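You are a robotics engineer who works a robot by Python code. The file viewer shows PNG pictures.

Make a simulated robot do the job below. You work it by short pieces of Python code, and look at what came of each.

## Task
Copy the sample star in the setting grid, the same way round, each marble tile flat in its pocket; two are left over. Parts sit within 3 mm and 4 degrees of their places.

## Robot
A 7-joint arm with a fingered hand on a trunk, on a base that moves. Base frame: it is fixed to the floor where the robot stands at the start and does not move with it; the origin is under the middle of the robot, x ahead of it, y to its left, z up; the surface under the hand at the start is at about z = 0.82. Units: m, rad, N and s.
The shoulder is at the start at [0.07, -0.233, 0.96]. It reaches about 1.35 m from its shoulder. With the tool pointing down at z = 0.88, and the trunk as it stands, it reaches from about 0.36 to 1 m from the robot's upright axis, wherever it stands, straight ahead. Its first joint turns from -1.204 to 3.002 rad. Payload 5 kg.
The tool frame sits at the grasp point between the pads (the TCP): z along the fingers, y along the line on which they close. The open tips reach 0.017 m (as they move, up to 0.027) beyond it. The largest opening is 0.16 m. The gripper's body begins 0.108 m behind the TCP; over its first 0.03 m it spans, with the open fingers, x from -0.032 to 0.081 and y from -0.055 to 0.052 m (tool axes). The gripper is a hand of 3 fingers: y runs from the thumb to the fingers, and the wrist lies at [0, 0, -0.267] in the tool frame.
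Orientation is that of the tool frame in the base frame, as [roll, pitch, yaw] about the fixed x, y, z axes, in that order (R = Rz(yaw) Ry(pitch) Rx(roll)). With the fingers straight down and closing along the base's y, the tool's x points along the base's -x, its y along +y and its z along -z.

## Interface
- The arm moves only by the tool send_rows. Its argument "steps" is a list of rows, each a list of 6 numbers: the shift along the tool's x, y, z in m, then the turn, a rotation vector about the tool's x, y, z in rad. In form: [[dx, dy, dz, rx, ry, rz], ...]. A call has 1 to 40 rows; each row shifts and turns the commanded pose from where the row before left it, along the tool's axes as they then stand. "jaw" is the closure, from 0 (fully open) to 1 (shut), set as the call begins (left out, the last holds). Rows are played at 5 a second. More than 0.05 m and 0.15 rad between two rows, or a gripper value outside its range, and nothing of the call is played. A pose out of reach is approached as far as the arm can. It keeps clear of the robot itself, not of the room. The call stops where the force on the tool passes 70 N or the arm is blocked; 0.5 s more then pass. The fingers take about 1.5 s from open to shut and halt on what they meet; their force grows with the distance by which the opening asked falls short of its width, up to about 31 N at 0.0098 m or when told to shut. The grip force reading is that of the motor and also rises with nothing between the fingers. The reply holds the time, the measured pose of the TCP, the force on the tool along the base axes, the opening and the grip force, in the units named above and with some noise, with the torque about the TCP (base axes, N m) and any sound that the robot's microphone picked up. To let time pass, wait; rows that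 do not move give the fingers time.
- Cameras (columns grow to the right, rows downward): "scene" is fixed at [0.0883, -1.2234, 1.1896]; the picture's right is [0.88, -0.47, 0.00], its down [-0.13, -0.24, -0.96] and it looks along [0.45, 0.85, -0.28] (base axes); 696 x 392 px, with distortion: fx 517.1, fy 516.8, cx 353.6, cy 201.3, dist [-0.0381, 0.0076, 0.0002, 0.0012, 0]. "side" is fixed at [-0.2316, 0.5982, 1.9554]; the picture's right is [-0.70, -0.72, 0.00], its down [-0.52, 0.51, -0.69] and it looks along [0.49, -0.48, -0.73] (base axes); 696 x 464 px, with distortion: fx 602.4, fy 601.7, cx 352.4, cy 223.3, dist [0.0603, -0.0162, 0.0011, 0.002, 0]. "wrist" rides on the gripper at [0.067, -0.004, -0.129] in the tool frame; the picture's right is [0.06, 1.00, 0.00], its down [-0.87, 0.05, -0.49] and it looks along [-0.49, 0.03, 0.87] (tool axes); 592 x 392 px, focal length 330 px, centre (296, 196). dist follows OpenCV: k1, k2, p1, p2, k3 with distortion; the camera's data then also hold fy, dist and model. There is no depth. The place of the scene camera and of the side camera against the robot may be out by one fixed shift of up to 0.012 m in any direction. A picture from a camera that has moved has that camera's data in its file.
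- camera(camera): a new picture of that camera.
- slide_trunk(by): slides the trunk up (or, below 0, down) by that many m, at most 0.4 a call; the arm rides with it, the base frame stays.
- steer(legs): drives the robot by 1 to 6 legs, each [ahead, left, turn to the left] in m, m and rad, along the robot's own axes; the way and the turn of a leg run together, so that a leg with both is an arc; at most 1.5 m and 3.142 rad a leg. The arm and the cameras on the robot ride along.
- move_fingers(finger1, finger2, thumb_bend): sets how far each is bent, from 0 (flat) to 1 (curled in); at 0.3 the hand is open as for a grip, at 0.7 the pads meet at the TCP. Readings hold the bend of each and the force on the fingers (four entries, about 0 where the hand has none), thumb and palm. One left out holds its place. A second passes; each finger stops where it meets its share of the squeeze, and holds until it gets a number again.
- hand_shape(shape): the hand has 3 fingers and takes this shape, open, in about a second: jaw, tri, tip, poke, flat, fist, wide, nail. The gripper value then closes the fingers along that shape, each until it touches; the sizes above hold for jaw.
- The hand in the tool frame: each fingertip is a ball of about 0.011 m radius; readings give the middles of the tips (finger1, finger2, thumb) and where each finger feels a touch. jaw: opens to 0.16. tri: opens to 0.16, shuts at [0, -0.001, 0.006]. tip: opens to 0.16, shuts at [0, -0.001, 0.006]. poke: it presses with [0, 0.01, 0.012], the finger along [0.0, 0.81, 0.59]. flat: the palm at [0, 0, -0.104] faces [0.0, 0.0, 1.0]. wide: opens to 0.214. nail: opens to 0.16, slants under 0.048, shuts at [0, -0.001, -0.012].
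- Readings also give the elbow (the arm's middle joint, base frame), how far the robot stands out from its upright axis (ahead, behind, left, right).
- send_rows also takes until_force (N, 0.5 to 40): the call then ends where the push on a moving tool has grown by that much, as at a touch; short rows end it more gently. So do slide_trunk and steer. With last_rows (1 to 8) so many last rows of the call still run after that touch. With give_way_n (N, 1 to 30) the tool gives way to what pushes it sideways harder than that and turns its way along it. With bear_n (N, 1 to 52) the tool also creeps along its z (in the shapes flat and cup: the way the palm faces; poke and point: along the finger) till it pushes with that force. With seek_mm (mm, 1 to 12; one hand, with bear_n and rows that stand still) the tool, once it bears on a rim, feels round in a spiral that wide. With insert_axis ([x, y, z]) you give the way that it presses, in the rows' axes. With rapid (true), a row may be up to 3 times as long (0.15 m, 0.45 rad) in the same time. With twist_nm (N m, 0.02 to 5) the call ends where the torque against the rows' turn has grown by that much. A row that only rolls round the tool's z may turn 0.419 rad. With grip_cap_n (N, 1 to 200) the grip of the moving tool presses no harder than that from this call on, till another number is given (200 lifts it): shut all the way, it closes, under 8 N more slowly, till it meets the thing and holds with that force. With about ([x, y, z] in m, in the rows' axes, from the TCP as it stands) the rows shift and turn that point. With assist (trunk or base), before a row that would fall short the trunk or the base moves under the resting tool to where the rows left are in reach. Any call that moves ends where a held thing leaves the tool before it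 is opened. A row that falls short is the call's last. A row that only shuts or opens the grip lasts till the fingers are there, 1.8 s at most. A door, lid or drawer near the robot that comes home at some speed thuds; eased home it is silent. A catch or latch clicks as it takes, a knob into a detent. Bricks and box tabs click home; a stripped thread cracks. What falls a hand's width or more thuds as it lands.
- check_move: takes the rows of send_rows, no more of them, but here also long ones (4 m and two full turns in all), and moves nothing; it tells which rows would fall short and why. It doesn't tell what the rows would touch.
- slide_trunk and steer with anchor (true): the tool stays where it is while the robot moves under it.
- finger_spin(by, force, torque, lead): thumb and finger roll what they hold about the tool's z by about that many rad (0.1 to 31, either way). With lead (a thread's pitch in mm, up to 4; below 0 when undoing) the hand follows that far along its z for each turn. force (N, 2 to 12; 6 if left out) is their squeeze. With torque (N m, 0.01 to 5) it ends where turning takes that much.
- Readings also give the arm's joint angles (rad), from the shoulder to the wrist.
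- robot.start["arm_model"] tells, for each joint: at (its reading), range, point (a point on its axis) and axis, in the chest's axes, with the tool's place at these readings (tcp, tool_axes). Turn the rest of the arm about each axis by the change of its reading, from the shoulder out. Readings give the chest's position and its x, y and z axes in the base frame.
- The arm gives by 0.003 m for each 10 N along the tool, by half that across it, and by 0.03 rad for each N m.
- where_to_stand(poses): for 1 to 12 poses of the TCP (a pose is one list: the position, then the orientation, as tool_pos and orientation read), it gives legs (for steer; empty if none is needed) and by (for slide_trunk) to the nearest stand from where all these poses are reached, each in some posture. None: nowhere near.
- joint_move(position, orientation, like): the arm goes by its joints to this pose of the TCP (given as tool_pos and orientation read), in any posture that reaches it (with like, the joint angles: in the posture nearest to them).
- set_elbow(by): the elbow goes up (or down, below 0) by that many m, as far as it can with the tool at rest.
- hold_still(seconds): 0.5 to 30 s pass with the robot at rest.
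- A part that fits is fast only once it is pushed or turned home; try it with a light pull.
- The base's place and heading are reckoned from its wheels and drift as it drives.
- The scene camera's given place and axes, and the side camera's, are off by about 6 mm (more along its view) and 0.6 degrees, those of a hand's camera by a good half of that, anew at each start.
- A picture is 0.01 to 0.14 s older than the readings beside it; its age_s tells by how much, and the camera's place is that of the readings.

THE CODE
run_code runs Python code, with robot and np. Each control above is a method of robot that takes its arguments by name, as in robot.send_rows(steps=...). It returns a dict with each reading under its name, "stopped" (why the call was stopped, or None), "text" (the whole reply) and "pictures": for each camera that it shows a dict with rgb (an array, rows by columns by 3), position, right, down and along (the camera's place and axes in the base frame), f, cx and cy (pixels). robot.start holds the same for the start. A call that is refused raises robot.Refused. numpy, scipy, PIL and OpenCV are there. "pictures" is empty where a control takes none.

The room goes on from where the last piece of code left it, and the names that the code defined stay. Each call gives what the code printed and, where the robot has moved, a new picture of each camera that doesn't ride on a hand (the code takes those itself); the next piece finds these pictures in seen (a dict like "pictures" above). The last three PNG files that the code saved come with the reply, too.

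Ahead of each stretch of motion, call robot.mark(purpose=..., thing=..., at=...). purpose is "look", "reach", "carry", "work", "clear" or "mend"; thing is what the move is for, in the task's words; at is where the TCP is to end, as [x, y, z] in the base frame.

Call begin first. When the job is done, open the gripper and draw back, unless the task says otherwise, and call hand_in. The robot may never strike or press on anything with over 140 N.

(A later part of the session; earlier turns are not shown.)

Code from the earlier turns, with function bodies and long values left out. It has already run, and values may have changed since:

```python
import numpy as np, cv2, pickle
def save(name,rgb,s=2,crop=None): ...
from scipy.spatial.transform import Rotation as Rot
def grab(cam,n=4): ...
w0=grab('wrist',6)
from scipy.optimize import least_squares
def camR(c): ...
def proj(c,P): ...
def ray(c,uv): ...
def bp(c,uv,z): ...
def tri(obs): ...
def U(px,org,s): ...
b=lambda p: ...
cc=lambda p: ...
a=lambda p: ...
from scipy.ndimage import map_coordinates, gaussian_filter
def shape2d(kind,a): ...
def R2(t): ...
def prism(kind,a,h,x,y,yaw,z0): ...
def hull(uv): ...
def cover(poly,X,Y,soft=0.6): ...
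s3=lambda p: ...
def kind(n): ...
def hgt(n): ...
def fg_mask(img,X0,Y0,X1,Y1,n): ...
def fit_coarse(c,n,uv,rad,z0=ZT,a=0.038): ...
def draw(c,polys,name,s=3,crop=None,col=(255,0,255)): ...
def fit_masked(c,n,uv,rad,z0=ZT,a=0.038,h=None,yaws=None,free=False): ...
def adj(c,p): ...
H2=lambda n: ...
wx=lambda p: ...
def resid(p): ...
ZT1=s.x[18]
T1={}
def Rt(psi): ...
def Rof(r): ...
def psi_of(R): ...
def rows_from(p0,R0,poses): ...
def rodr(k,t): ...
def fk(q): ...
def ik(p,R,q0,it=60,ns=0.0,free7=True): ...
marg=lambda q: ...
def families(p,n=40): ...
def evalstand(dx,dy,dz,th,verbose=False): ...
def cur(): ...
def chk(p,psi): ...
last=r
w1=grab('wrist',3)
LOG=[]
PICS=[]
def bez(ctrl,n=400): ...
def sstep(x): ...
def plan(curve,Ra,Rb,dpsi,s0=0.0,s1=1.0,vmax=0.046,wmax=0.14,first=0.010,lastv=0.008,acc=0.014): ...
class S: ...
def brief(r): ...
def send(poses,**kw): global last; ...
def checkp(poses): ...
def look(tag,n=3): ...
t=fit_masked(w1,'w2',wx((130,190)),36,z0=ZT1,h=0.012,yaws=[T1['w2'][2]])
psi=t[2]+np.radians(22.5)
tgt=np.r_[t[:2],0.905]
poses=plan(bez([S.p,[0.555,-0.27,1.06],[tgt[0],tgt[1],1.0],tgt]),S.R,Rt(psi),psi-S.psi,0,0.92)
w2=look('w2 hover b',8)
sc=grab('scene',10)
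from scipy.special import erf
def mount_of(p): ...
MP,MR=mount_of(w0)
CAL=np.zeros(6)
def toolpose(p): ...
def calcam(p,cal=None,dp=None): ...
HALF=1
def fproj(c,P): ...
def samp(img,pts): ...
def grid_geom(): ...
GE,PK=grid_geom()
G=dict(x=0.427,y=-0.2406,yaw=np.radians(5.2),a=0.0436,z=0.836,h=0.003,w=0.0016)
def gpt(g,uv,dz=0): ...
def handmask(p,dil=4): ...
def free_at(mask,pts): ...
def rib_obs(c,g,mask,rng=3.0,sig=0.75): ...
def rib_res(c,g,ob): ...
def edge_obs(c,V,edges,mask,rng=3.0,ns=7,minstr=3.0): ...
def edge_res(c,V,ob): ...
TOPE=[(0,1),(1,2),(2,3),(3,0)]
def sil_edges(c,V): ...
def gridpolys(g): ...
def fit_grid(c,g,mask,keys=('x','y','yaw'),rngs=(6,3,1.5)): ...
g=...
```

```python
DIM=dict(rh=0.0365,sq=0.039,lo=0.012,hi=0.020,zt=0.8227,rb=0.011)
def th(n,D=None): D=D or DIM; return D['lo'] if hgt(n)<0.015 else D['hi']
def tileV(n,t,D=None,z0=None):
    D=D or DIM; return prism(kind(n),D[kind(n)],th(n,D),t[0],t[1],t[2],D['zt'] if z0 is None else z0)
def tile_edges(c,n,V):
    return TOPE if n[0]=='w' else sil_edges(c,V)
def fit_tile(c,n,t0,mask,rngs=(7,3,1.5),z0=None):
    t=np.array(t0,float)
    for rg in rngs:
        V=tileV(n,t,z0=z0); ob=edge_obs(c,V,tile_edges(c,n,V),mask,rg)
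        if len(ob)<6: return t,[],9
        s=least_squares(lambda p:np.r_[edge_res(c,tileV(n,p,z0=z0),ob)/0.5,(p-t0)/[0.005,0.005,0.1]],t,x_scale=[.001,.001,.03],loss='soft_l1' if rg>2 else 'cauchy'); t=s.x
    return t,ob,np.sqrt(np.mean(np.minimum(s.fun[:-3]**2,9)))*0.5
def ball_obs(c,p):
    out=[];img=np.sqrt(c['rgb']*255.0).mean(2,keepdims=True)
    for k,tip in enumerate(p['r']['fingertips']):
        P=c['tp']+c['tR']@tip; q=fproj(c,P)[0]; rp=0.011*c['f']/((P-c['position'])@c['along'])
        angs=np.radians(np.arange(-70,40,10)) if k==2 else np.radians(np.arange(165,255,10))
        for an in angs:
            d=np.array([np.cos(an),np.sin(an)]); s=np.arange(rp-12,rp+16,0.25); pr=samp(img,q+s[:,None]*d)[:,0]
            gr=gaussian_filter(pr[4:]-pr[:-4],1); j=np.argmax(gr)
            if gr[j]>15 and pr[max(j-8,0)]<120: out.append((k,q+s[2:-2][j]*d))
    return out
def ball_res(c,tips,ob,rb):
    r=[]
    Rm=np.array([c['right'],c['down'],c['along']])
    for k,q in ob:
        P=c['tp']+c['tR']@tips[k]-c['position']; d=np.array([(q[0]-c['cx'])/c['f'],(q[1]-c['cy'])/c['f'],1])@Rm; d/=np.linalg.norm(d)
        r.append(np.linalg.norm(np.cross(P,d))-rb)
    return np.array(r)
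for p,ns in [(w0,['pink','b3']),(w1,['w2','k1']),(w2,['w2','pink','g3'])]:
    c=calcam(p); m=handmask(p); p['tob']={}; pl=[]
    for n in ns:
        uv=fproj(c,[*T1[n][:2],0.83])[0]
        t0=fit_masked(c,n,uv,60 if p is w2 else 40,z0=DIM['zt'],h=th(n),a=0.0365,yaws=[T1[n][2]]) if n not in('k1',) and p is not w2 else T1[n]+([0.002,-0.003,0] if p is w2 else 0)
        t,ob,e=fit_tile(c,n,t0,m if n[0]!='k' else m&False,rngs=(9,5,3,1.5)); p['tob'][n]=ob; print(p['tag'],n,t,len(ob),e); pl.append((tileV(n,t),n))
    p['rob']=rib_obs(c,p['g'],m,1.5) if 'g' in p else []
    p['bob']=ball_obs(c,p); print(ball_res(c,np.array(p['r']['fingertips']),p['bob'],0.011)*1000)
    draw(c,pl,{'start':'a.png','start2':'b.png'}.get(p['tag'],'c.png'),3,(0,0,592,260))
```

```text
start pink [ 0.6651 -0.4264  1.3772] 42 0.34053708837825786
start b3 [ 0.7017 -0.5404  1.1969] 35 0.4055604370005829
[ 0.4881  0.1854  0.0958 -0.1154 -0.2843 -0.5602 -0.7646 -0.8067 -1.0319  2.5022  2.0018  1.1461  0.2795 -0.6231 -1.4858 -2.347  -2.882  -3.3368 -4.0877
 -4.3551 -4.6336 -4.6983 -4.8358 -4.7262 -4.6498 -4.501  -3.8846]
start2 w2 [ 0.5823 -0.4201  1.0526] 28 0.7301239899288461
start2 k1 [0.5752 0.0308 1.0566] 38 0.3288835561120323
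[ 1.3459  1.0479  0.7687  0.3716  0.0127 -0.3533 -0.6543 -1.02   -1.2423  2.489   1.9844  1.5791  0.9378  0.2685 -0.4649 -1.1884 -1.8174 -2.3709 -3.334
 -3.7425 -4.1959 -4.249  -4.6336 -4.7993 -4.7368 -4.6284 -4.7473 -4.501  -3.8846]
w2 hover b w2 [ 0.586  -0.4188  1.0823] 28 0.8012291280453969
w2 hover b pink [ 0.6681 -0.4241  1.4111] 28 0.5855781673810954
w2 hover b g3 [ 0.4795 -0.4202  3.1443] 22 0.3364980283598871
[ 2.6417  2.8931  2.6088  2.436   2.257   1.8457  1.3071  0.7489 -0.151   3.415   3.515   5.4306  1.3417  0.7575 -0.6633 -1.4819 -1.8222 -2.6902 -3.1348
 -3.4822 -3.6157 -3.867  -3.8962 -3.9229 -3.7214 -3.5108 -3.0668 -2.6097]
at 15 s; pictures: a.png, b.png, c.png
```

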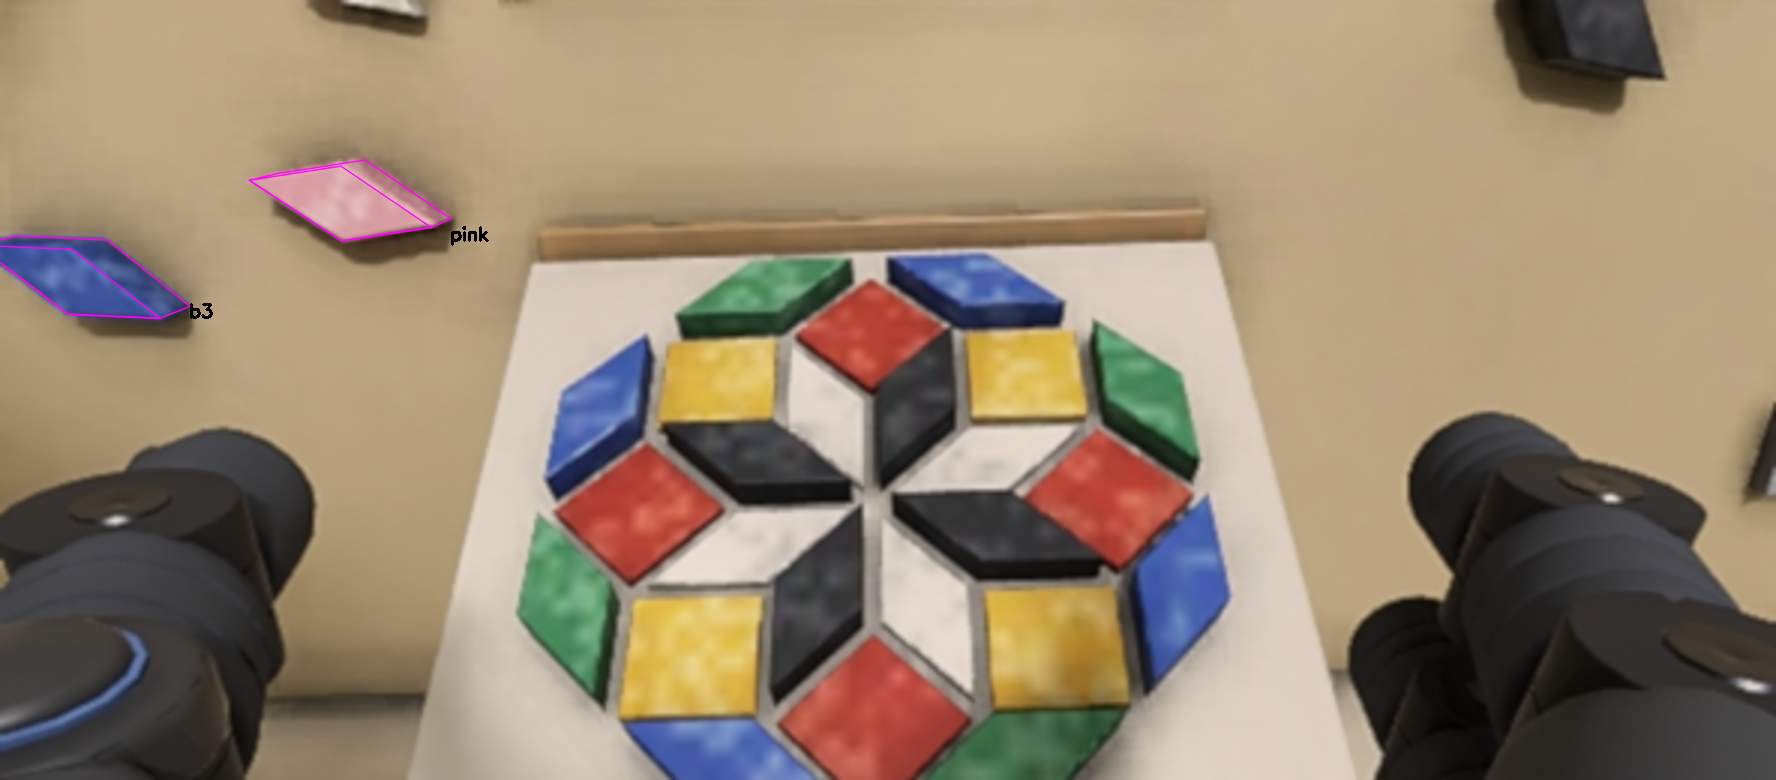

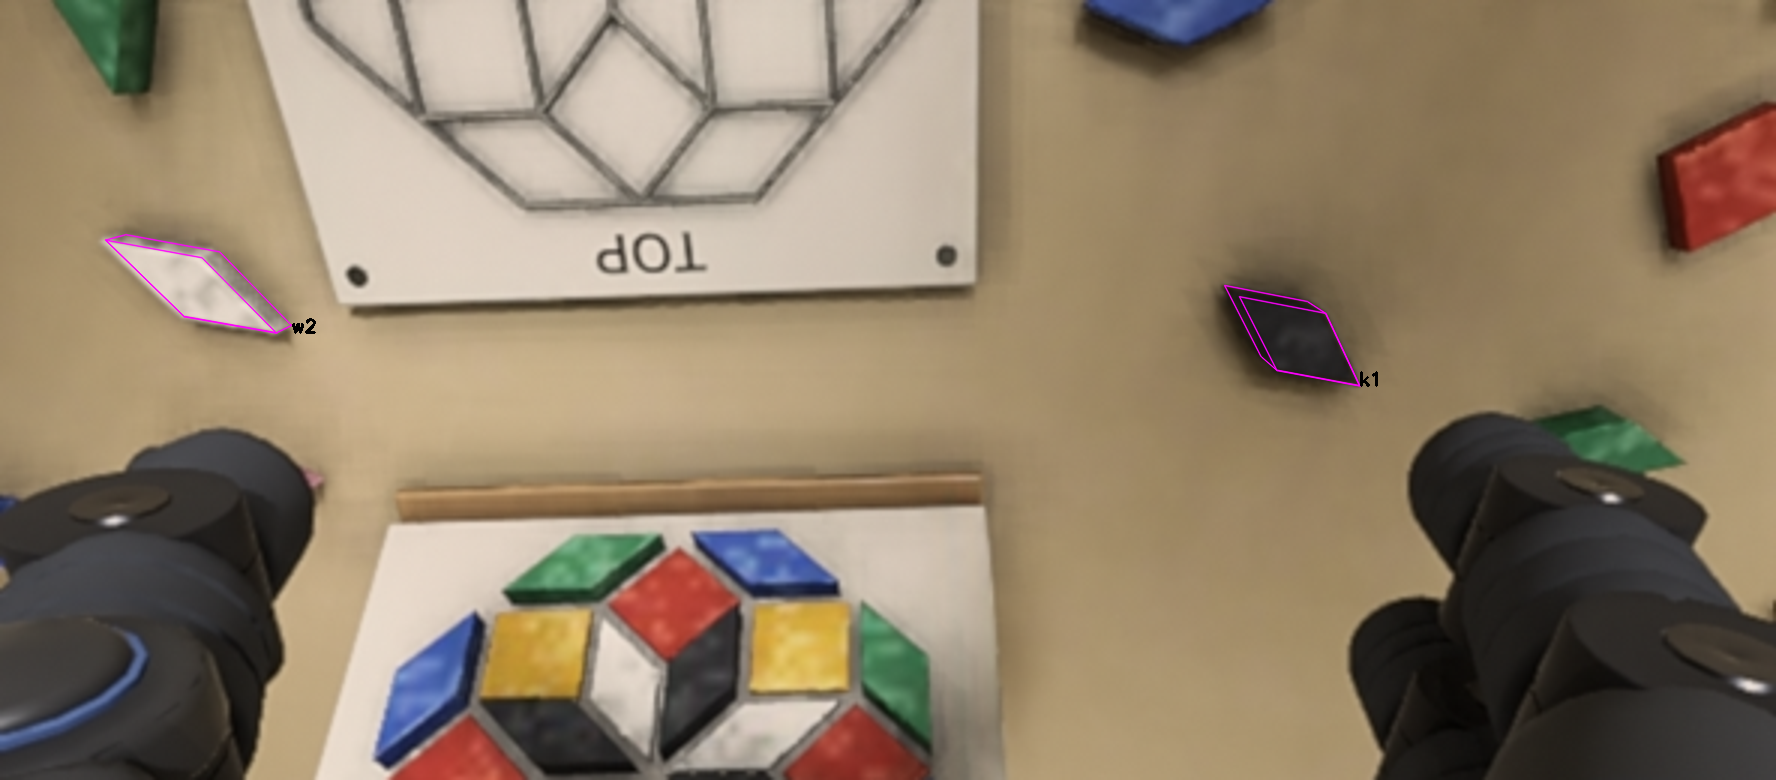

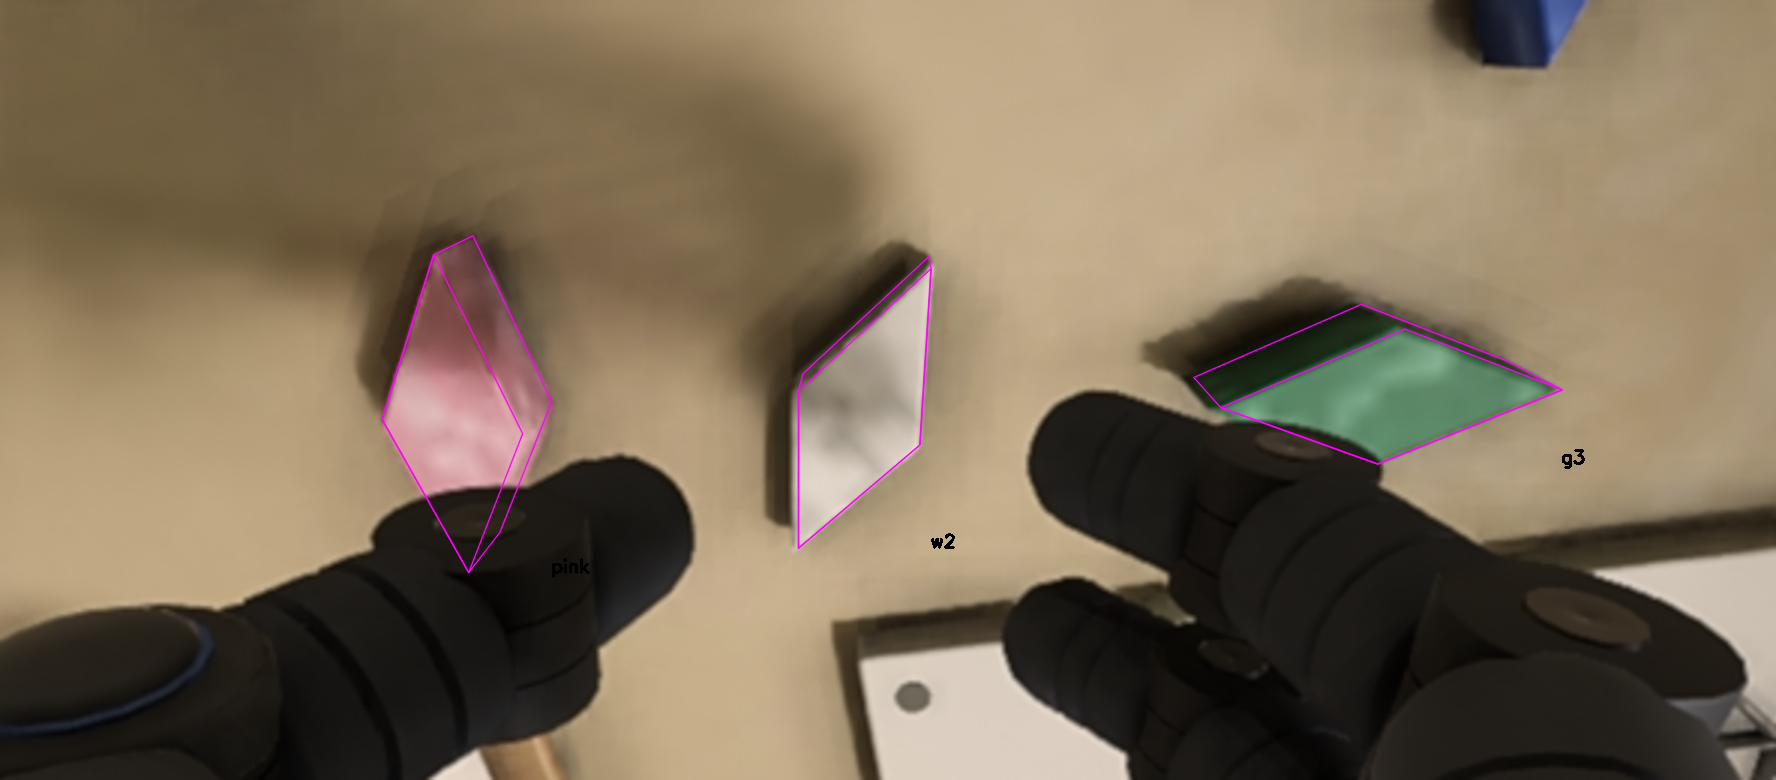

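```python
from scipy.sparse import lil_matrix
TP={n:T1[n]+[0.003,-0.002,0] for n in T1}
TOUCH=[]  # (kind, value, sigma) direct height measures
def BA(pics,dimkeys=('rh','sq','lo','hi','zt','rb'),verbose=True):
    global CAL
    gk=('x','y','yaw','a','z'); tn=sorted({n for p in pics for n in p.get('tob',{}) if p['tob'][n]})
    x0=np.r_[CAL,[G[k] for k in gk],[DIM[k] for k in dimkeys],np.concatenate([TP[n] for n in tn]) if tn else [],np.concatenate([p.get('dp',np.zeros(6)) for p in pics])]
    i1=11;i2=i1+len(dimkeys);i3=i2+3*len(tn)
    def un(x): return x[:6],{**G,**dict(zip(gk,x[6:11]))},{**DIM,**dict(zip(dimkeys,x[i1:i2]))},{n:x[i2+3*i:i2+3*i+3] for i,n in enumerate(tn)},x[i3:].reshape(-1,6)
    def rob(r): return np.sign(r)*np.sqrt(2*np.log1p(r*r/2))
    def blocks(x):
        cal,g,D,tp,dps=un(x); B=[]
        for p,dp in zip(pics,dps):
            c=calcam(p,cal,dp); r=[rob(rib_res(c,g,p.get('rob',[]))/0.3)]
            for n,ob in p.get('tob',{}).items():
                if ob: r.append(rob(edge_res(c,tileV(n,tp[n],D),ob)/0.6))
            if p.get('bob'): r.append(rob(ball_res(c,np.array(p['r']['fingertips']),p['bob'],D['rb'])/0.0012))
            r.append(dp/([0.0004]*3+[0.0012]*3)); B.append(np.concatenate(r))
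        pr=list(cal/([0.004]*3+[0.006]*3))+[(g['z']-D['zt']-0.012)/0.002,(D['lo']-0.012)/0.001,(D['hi']-0.02)/0.002,(D['sq']-0.04)/0.002,(D['rb']-0.011)/0.0005,(g['a']-0.045)/0.002]
        for k,v,sg in TOUCH: pr.append(((D['zt'] if k=='zt' else g['z'])-v)/sg)
        B.append(np.array(pr)); return B
    B=blocks(x0); Sp=lil_matrix((sum(map(len,B)),len(x0)),dtype=int); o=0
    for i,bk in enumerate(B):
        Sp[o:o+len(bk),:i2]=1
        if i<len(pics):
            Sp[o:o+len(bk),i3+6*i:i3+6*i+6]=1
            for n in pics[i].get('tob',{}):
                if n in tn: j=i2+3*tn.index(n); Sp[o:o+len(bk),j:j+3]=1
        o+=len(bk)
    from scipy.optimize._numdiff import approx_derivative,group_columns
    grp=group_columns(Sp); f=lambda x:np.concatenate(blocks(x))
    jac=lambda x:approx_derivative(f,x,method='2-point',abs_step=1e-7,sparsity=(Sp,grp)).toarray()
    s=least_squares(f,x0,jac=jac,x_scale=0.001,max_nfev=25)
    cal,g,D,tp,dps=un(s.x); CAL=cal.copy(); G.update(g); DIM.update(D); TP.update({n:v.copy() for n,v in tp.items()})
    for p,dp in zip(pics,dps): p['dp']=dp.copy()
    sd=np.sqrt(np.diag(np.linalg.pinv(s.jac.T@s.jac)))
    if verbose:
        print('CAL',(CAL*1000).round(2),'+-',(sd[:6]*1000).round(2)); print({k:round(float(v),5) for k,v in G.items()},(sd[6:11]*1000).round(2)); print({k:round(float(v),5) for k,v in DIM.items()},(sd[i1:i2]*1000).round(2))
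        print('rms',np.sqrt(np.mean(s.fun**2)).round(2),'dp mm',[(p['tag'],(p['dp'][:3]*1000).round(1).tolist()) for p in pics[-6:]])
G['a']=0.045;G['x']=0.432;G['y']=-0.244
w1['tob']['w2']=[]
BP=[w0,w1,w2]
BA(BP)
for it in range(2):
    for p in BP:
        c=calcam(p,dp=p['dp']); m=handmask(p)
        for n in p['tob']:
            V=tileV(n,TP[n]); p['tob'][n]=edge_obs(c,V,tile_edges(c,n,V) if not(n=='w2' and p is w1) else sil_edges(c,V),m if n[0]!='k' else m&False,1.5)
        if 'g' in p: p['rob']=rib_obs(c,G,m,1.5)
        p['bob']=ball_obs(c,p)
    BA(BP,verbose=it==1)
for n in ['w2','pink','g3','k1','b3']: print(n,TP[n],np.degrees(TP[n][2]))
for p in BP: print(ball_res(calcam(p,dp=p['dp']),np.array(p['r']['fingertips']),p['bob'],DIM['rb']).round(4)*1000)
c=calcam(w2,dp=w2['dp']); draw(c,[(tileV(n,TP[n]),n) for n in ['w2','pink','g3']]+gridpolys(G),'a.png',3.5,(100,50,540,392))
```

```text
CAL [-0.14  3.04  4.37  1.39  1.76 -5.94] +- [0.54 0.47 0.79 2.02 2.28 2.38]
{'x': 0.43074, 'y': -0.24386, 'yaw': 0.09957, 'a': 0.04492, 'z': 0.83168, 'h': 0.003, 'w': 0.0016} [0.72 0.58 2.74 0.1  1.08]
{'rh': 0.03774, 'sq': 0.04, 'lo': 0.01217, 'hi': 0.01968, 'zt': 0.8189, 'rb': 0.01123} [0.21 2.   0.89 0.45 1.38 0.33]
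rms 0.5 dp mm [('start', [-0.2, 0.0, -0.1]), ('start2', [0.2, 0.1, 0.0]), ('w2 hover b', [0.0, -0.1, 0.1])]
CAL [-0.23  3.09  4.37  1.6   1.47 -5.22] +- [0.52 0.46 0.79 2.02 2.1  2.37]
{'x': 0.43093, 'y': -0.2438, 'yaw': 0.09916, 'a': 0.04489, 'z': 0.83182, 'h': 0.003, 'w': 0.0016} [0.66 0.6  2.75 0.09 1.04]
{'rh': 0.03773, 'sq': 0.04, 'lo': 0.01155, 'hi': 0.01966, 'zt': 0.81932, 'rb': 0.01122} [0.19 2.   0.6  0.45 1.31 0.3 ]
rms 0.45 dp mm [('start', [-0.2, -0.0, -0.1]), ('start2', [0.2, 0.1, -0.0]), ('w2 hover b', [0.0, -0.1, 0.1])]
w2 [ 0.5837 -0.4183  1.0729] 61.47129344832431
pink [ 0.6649 -0.4227  1.4071] 80.62108156428575
g3 [ 0.4782 -0.421   3.1503] 180.49669402016877
k1 [0.5742 0.0329 1.073 ] 61.47613226433719
b3 [ 0.7023 -0.5374  1.2218] 70.0049365832378
[-1.2 -1.  -1.  -0.6 -0.4 -0.2 -0.1 -0.1  0.2  0.6  0.4  0.3  0.2  0.  -0.2 -0.6 -0.9 -1.2  0.  -0.1 -0.1 -0.1 -0.2  0.1  0.3]
[-0.4 -0.3 -0.1  0.1  0.1  0.1  0.1  0.1 -0.   0.1  0.3  0.3  0.6  0.7  0.5  0.3  0.  -0.1 -0.1  0.  -0.1  0.  -0.3 -0.2 -0.   0.3]
[-0.6 -0.3  0.2  0.1  0.4  0.6  0.7  0.8  0.6 -0.3  0.   0.4  0.2  0.1 -0.  -0.6  0.2  0.1  0.3  0.3  0.1  0.1  0.   0.1  0.3  0.3  0. ]
at 15 s; pictures: a.png
```

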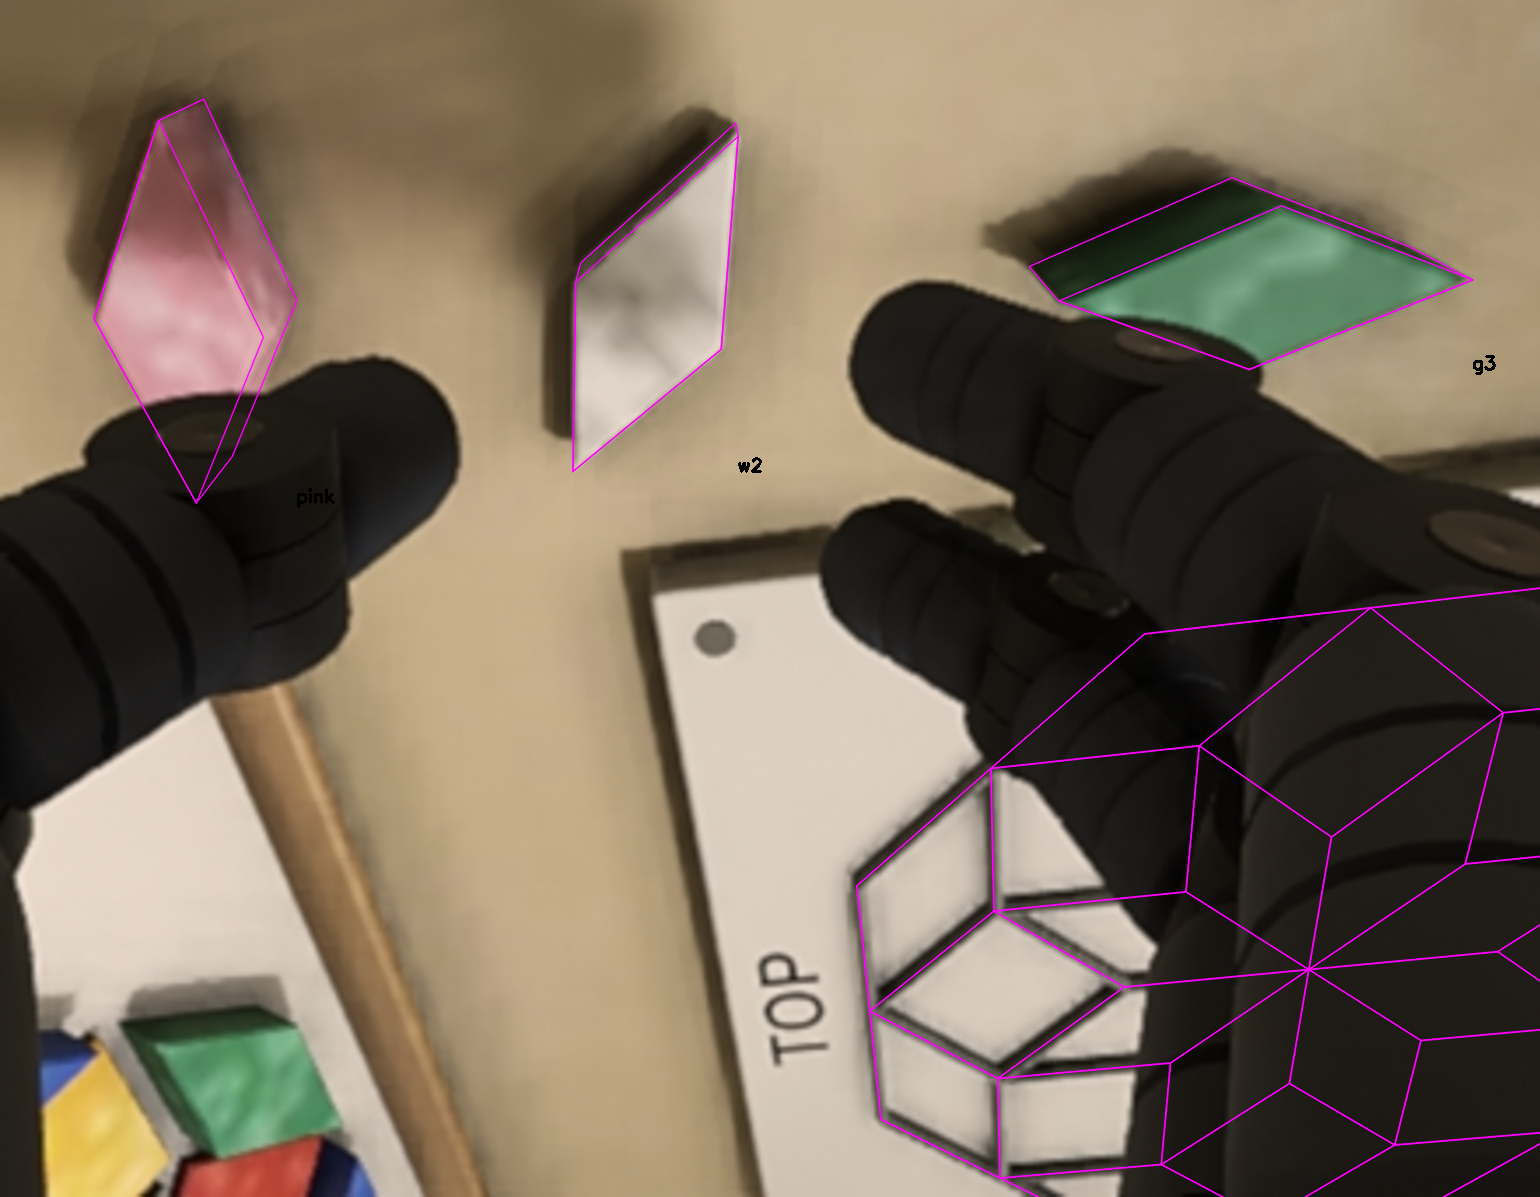

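```python
def sync():
    p=robot.camera(camera='wrist')['pictures']['wrist']; S.p,S.R=toolpose(p); S.psi=S.psi+((psi_of(S.R)-S.psi+np.pi)%(2*np.pi)-np.pi)
def near(a,ref,per): return ref+((a-ref+per/2)%per-per/2)
def jaw_for(w): return float(1-w/0.1597*0.9925*1.0)   # width asked
sync()
t=TP['w2']; psi=near(t[2],S.psi,np.pi)
OFF={'rh':np.array([-0.0002,0.0015,0]),'sq':np.array([-0.0002,-0.001,0])}
tgt=np.r_[t[:2],0.8425]-Rt(psi)@OFF['rh']
poses=plan(bez([S.p,np.r_[tgt[:2],0.89],np.r_[tgt[:2],0.87],tgt]),S.R,Rt(psi),psi-S.psi,0,0.65,vmax=0.02,first=0.008,lastv=0.004,acc=0.005)
print(len(poses))
robot.mark(purpose='reach',thing='white marble tile',at=[float(v) for v in tgt+[0,0,-0.003]])
r=send(poses,jaw=0.77); S.psi=psi
w3=look('w2 low'); print(toolpose(w3)[0]); c=calcam(w3)
draw(c,[(tileV('w2',TP['w2']),'w2')],'a.png',4,(130,60,470,320))
sc=grab('scene',6); save('b.png',(np.clip(sc['rgb']/255,0,1)**0.55*255),14,(335,190,435,265))
```

```text
6
t16.5 pos [ 0.5858 -0.4163  0.845 ] psi 61.34 tilt [-0.2  0.3] F [0.0, 0.1, -0.3] w 0.0358 gf 0.1 q [ 1.53  0.99 -2.12  1.64 -0.99 -0.06 -0.44] stop None
   cmd-meas mm [-0.9 -2.9 -2.5] deg [-0.3  -0.2   0.13] tips [[0.0145, 0.0287, 0.0068], [-0.0153, 0.0284, 0.0072], [-0.0002, -0.0316, 0.0047]]
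[ 0.5856 -0.4173  0.8445]
at 16 s; pictures: scene, side, a.png, b.png
```

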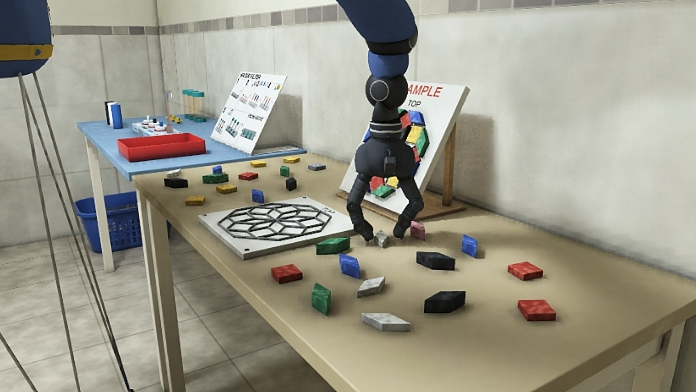

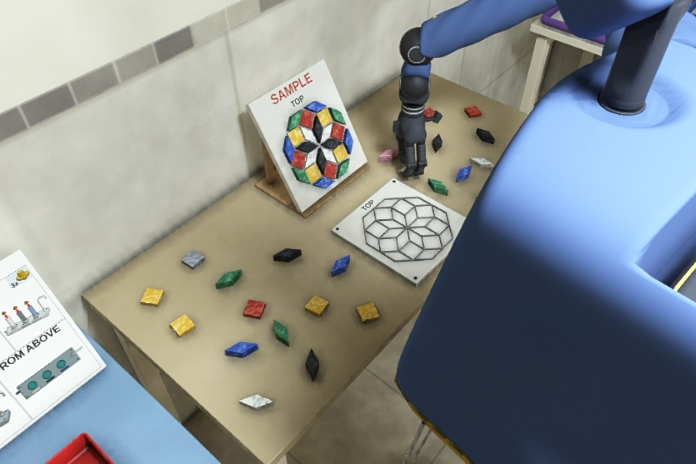

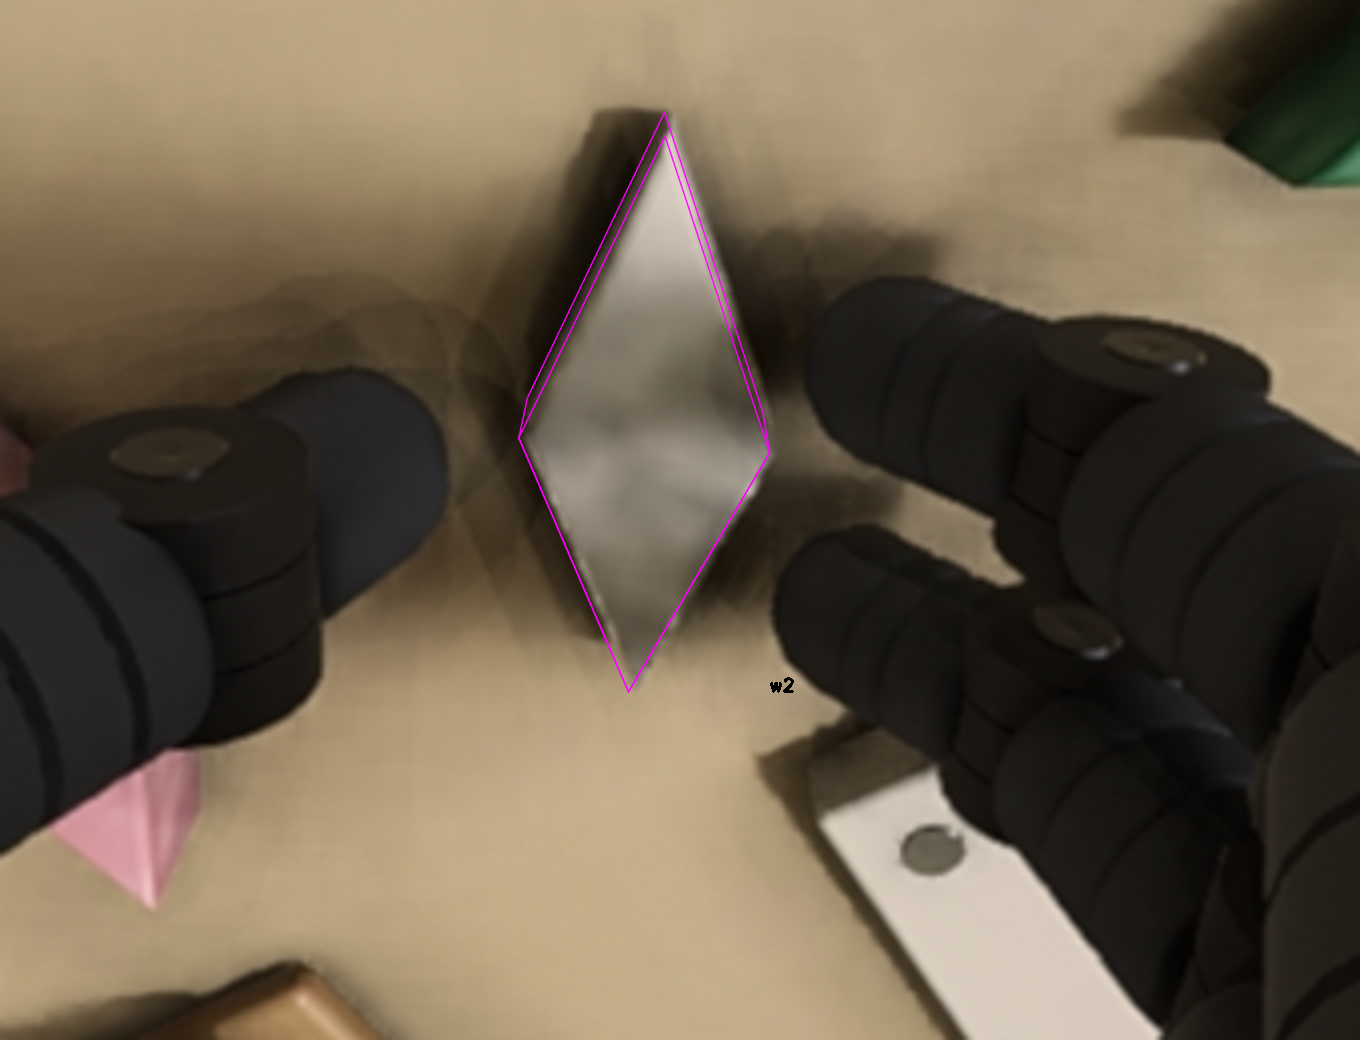

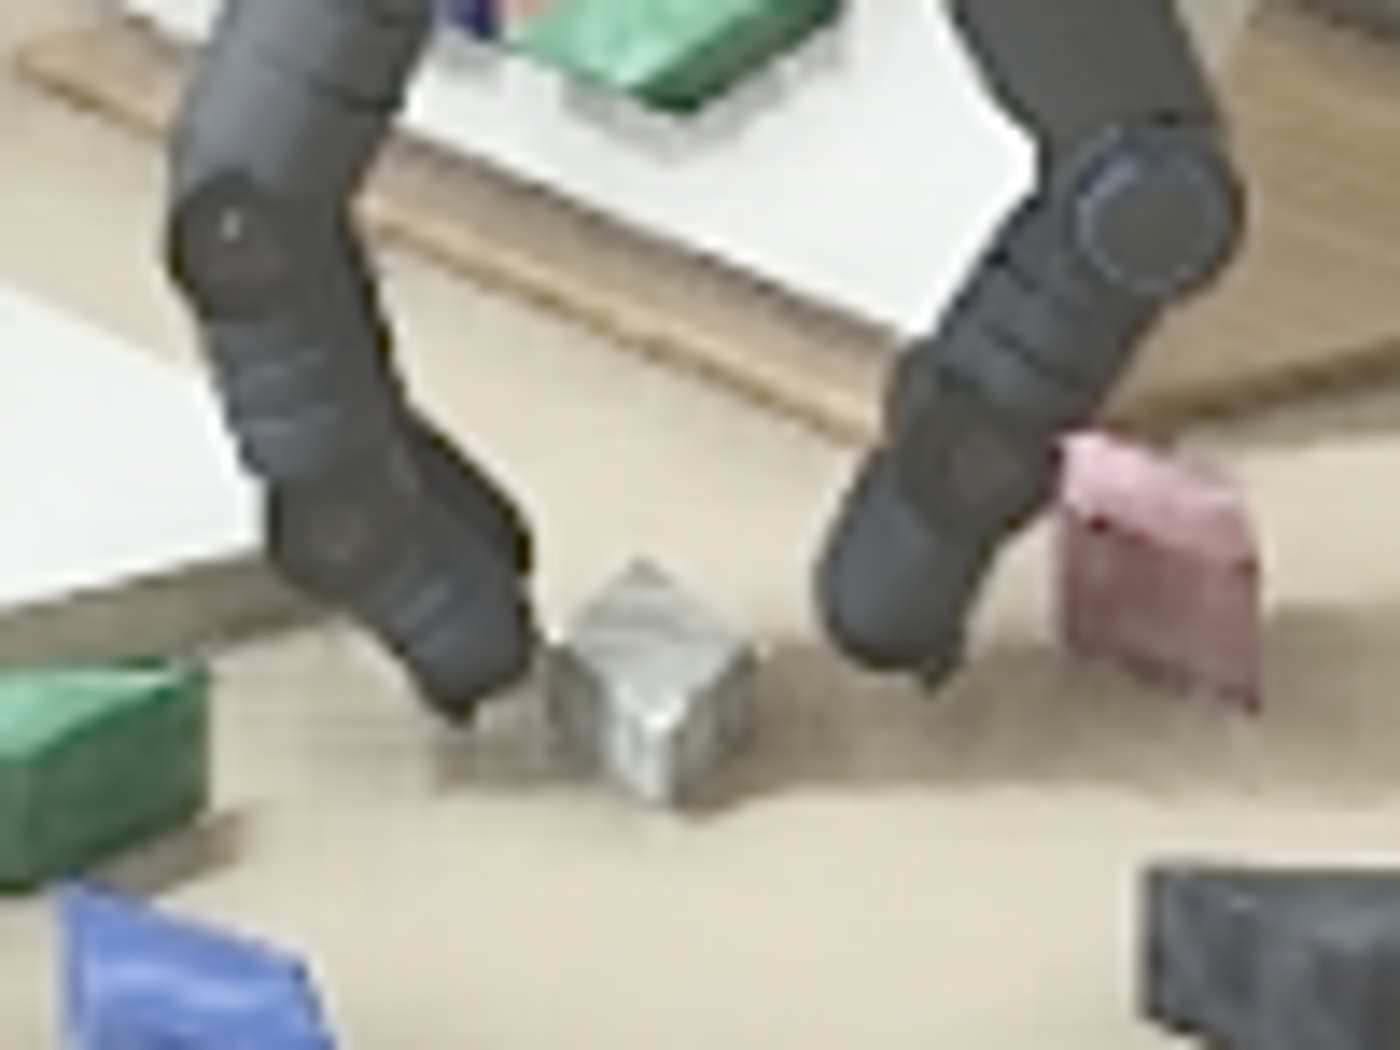

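```python
c=calcam(w3); t,ob,e=fit_tile(c,'w2',TP['w2'],handmask(w3)&False,rngs=(4,2,1.5)); print(t,TP['w2'],len(ob),e)
w3['tob']={'w2':ob}; BP.append(w3)
sync()
tgt=np.r_[t[:2],0.8425]-Rt(S.psi)@OFF['rh']
Rn=Rt(near(t[2],S.psi,np.pi))
poses=[(np.r_[S.p[:2]+(tgt[:2]-S.p[:2])*min(1,(i+1)/2),S.p[2]-0.0012*(i+1)],Rn) for i in range(9)]
r=send(poses,until_force=2.0); print(r['text'])
w4=look('w2 touch'); print(toolpose(w4)[0]); c=calcam(w4)
draw(c,[(tileV('w2',TP['w2']),'w2')],'a.png',4,(130,60,470,320))
sc=grab('scene',6); save('b.png',(np.clip(sc['rgb']/255,0,1)**0.55*255),14,(335,190,435,265))
```

```text
[ 0.5832 -0.4179  1.0748] [ 0.5837 -0.4183  1.0729] 26 0.6896006182492201
t18.5 pos [ 0.5814 -0.4192  0.8396] psi 61.34 tilt [0.21 0.08] F [0.0, -0.3, -0.5] w 0.0359 gf 0.0 q [ 1.52  0.99 -2.12  1.64 -0.98 -0.07 -0.44] stop stopped in row 8: the force on the tool changed by as much as was asked; the commanded pose now lies on the row's line, as far along as the tool got
   cmd-meas mm [ 3.   0.4 -5.9] deg [-0.08  0.21  0.24] tips [[0.0145, 0.0287, 0.0068], [-0.0153, 0.0284, 0.0072], [-0.0002, -0.0316, 0.0047]]
clock: 18.5
tool_pos: [0.5814, -0.4192, 0.8396]
orientation: [-3.139, 0.003, -2.071]
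contact_force: [0.0, -0.3, -0.5]
wrist_torque: [-0.01, 0.05, -0.02]
width: 0.0359
grasp_force: 0.0
shape: tip
bend: [0.61, 0.61, 0.61]
finger forces: [0.1, 0.0, 0.1, 0.1, 0.1, 0.0]
fingertips: [[0.0145, 0.0287, 0.0068], [-0.0153, 0.0284, 0.0072], [-0.0002, -0.0316, 0.0047]]
joint angles: [1.525, 0.993, -2.124, 1.637, -0.977, -0.068, -0.442]
elbow: [0.2803, -0.6079, 1.444]
joints allow a turn about the tool's z of: [3.491, -2.618]
trunk travel left (down, up): [-0.869, 0.071]
robot x, y, heading: [-0.1199, 0.0772, -0.002]
stands out: [0.781, 0.28, 0.28, 0.79]
chest position: [-0.1129, 0.0697, 1.4787]
chest axes: [[1.0, -0.0021, -0.0041], [0.0021, 1.0, 0.0055], [0.0041, -0.0055, 1.0]]
stopped in row 8: the force on the tool changed by as much as was asked; the commanded pose now lies on the row's line, as far along as the tool got
[ 0.5837 -0.4198  0.8387]
at 18 s; pictures: scene, side, a.png, b.png
```

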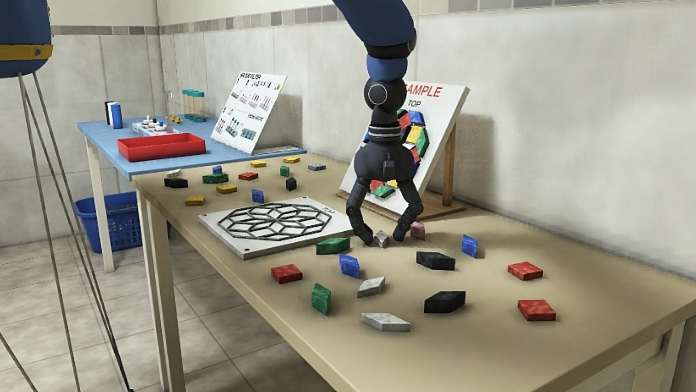

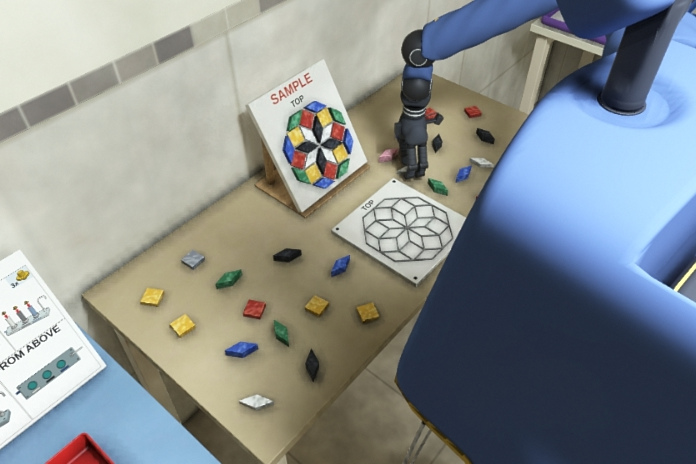

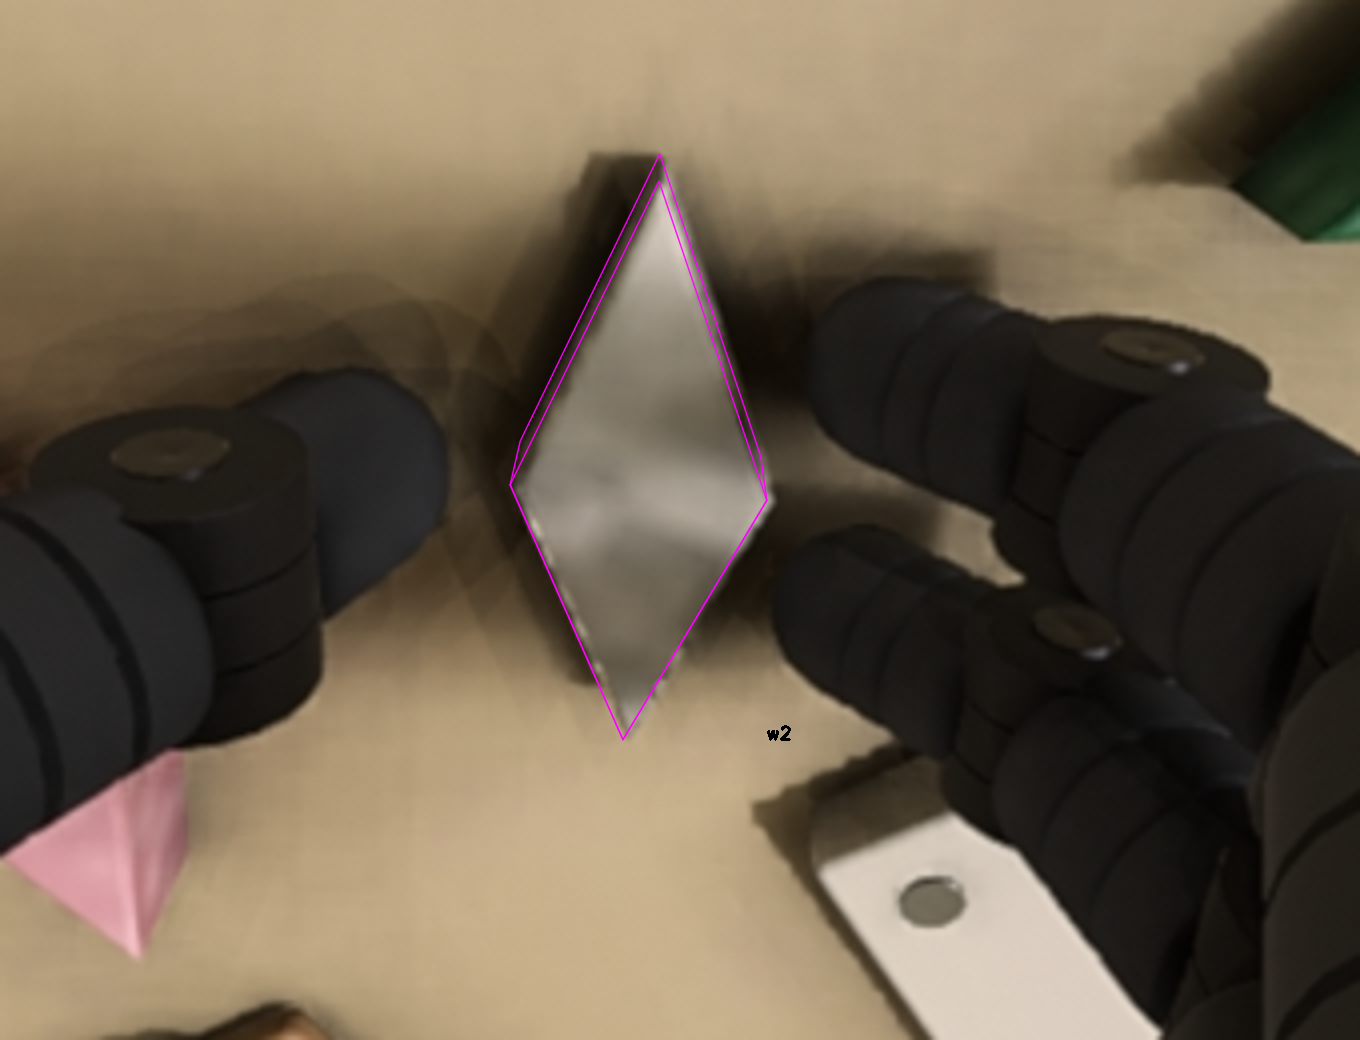

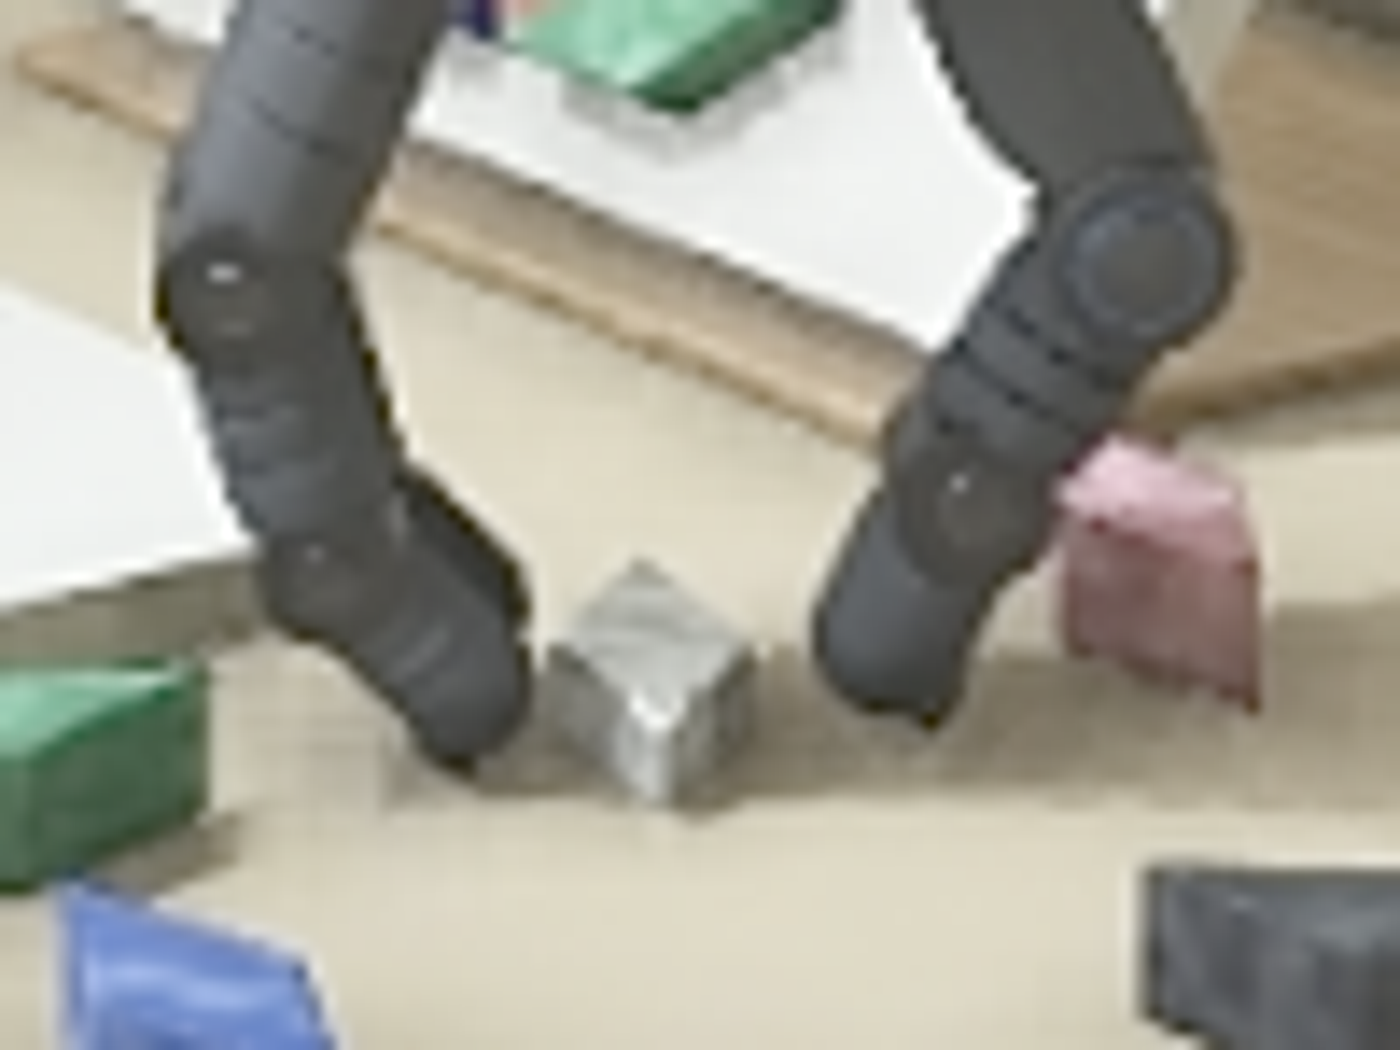

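```python
def look(tag,n=3):
    prev=None
    for i in range(10):
        q=robot.camera(camera='wrist')['pictures']['wrist']
        if prev is not None and np.linalg.norm(q['position']-prev['position'])<0.00015: break
        prev=q
    ps=[q]+[robot.camera(camera='wrist')['pictures']['wrist'] for i in range(n-1)]
    p=dict(ps[-1]); p['rgb']=np.mean([x['rgb'].astype(np.float32) for x in ps],axis=0)
    p['tag']=tag; p['r']={k:v for k,v in last.items() if k!='pictures'}; p['waits']=i; PICS.append(p); return p
sync()
robot.mark(purpose='reach',thing='white marble tile',at=[float(v) for v in S.p])
r=send([(S.p,S.R)],jaw=1.0,grip_cap_n=7); print(r['text'])
w5=look('w2 grip'); print(toolpose(w5)[0],w5['waits']); c=calcam(w5)
draw(c,[(tileV('w2',TP['w2']),'w2')],'a.png',4,(130,60,470,320))
sc=grab('scene',6); save('b.png',(np.clip(sc['rgb']/255,0,1)**0.55*255),14,(335,190,435,265))
```

```text
t19.8 pos [ 0.5832 -0.4195  0.8395] psi 61.34 tilt [0.21 0.08] F [-0.1, -0.1, -0.2] w 0.0182 gf 7.1 q [ 1.52  0.99 -2.12  1.64 -0.98 -0.07 -0.44] stop None
   cmd-meas mm [ 0.5 -0.3 -0.8] deg [-0.08  0.07  0.12] tips [[0.0158, 0.02, 0.0064], [-0.015, 0.0212, 0.006], [0.0001, -0.0206, 0.0053]]
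clock: 19.8
tool_pos: [0.5832, -0.4195, 0.8395]
orientation: [-3.139, 0.003, -2.071]
contact_force: [-0.1, -0.1, -0.2]
mean force: [0.05, 0.0, 0.28]
wrist_torque: [0.0, 0.0, -0.02]
width: 0.0182
grasp_force: 7.1
shape: tip
bend: [0.65, 0.65, 0.65]
finger forces: [3.4, 3.2, 0.0, 0.0, 6.7, 0.0]
fingertips: [[0.0158, 0.02, 0.0064], [-0.015, 0.0212, 0.006], [0.0001, -0.0206, 0.0053]]
touch: [[0.0123, 0.0121, 0.0071], [-0.0121, 0.0132, 0.0061], [-0.0013, -0.0124, 0.0077]]
joint angles: [1.525, 0.993, -2.124, 1.637, -0.977, -0.068, -0.442]
elbow: [0.2842, -0.6095, 1.4444]
joints allow a turn about the tool's z of: [3.491, -2.618]
trunk travel left (down, up): [-0.869, 0.071]
robot x, y, heading: [-0.1199, 0.0772, -0.002]
stands out: [0.776, 0.28, 0.28, 0.79]
chest position: [-0.1127, 0.0696, 1.4787]
chest axes: [[1.0, -0.0021, -0.0042], [0.0021, 1.0, 0.0055], [0.0042, -0.0055, 1.0]]
[ 0.5843 -0.4194  0.8388] 1
at 20 s; pictures: scene, side, a.png, b.png
```

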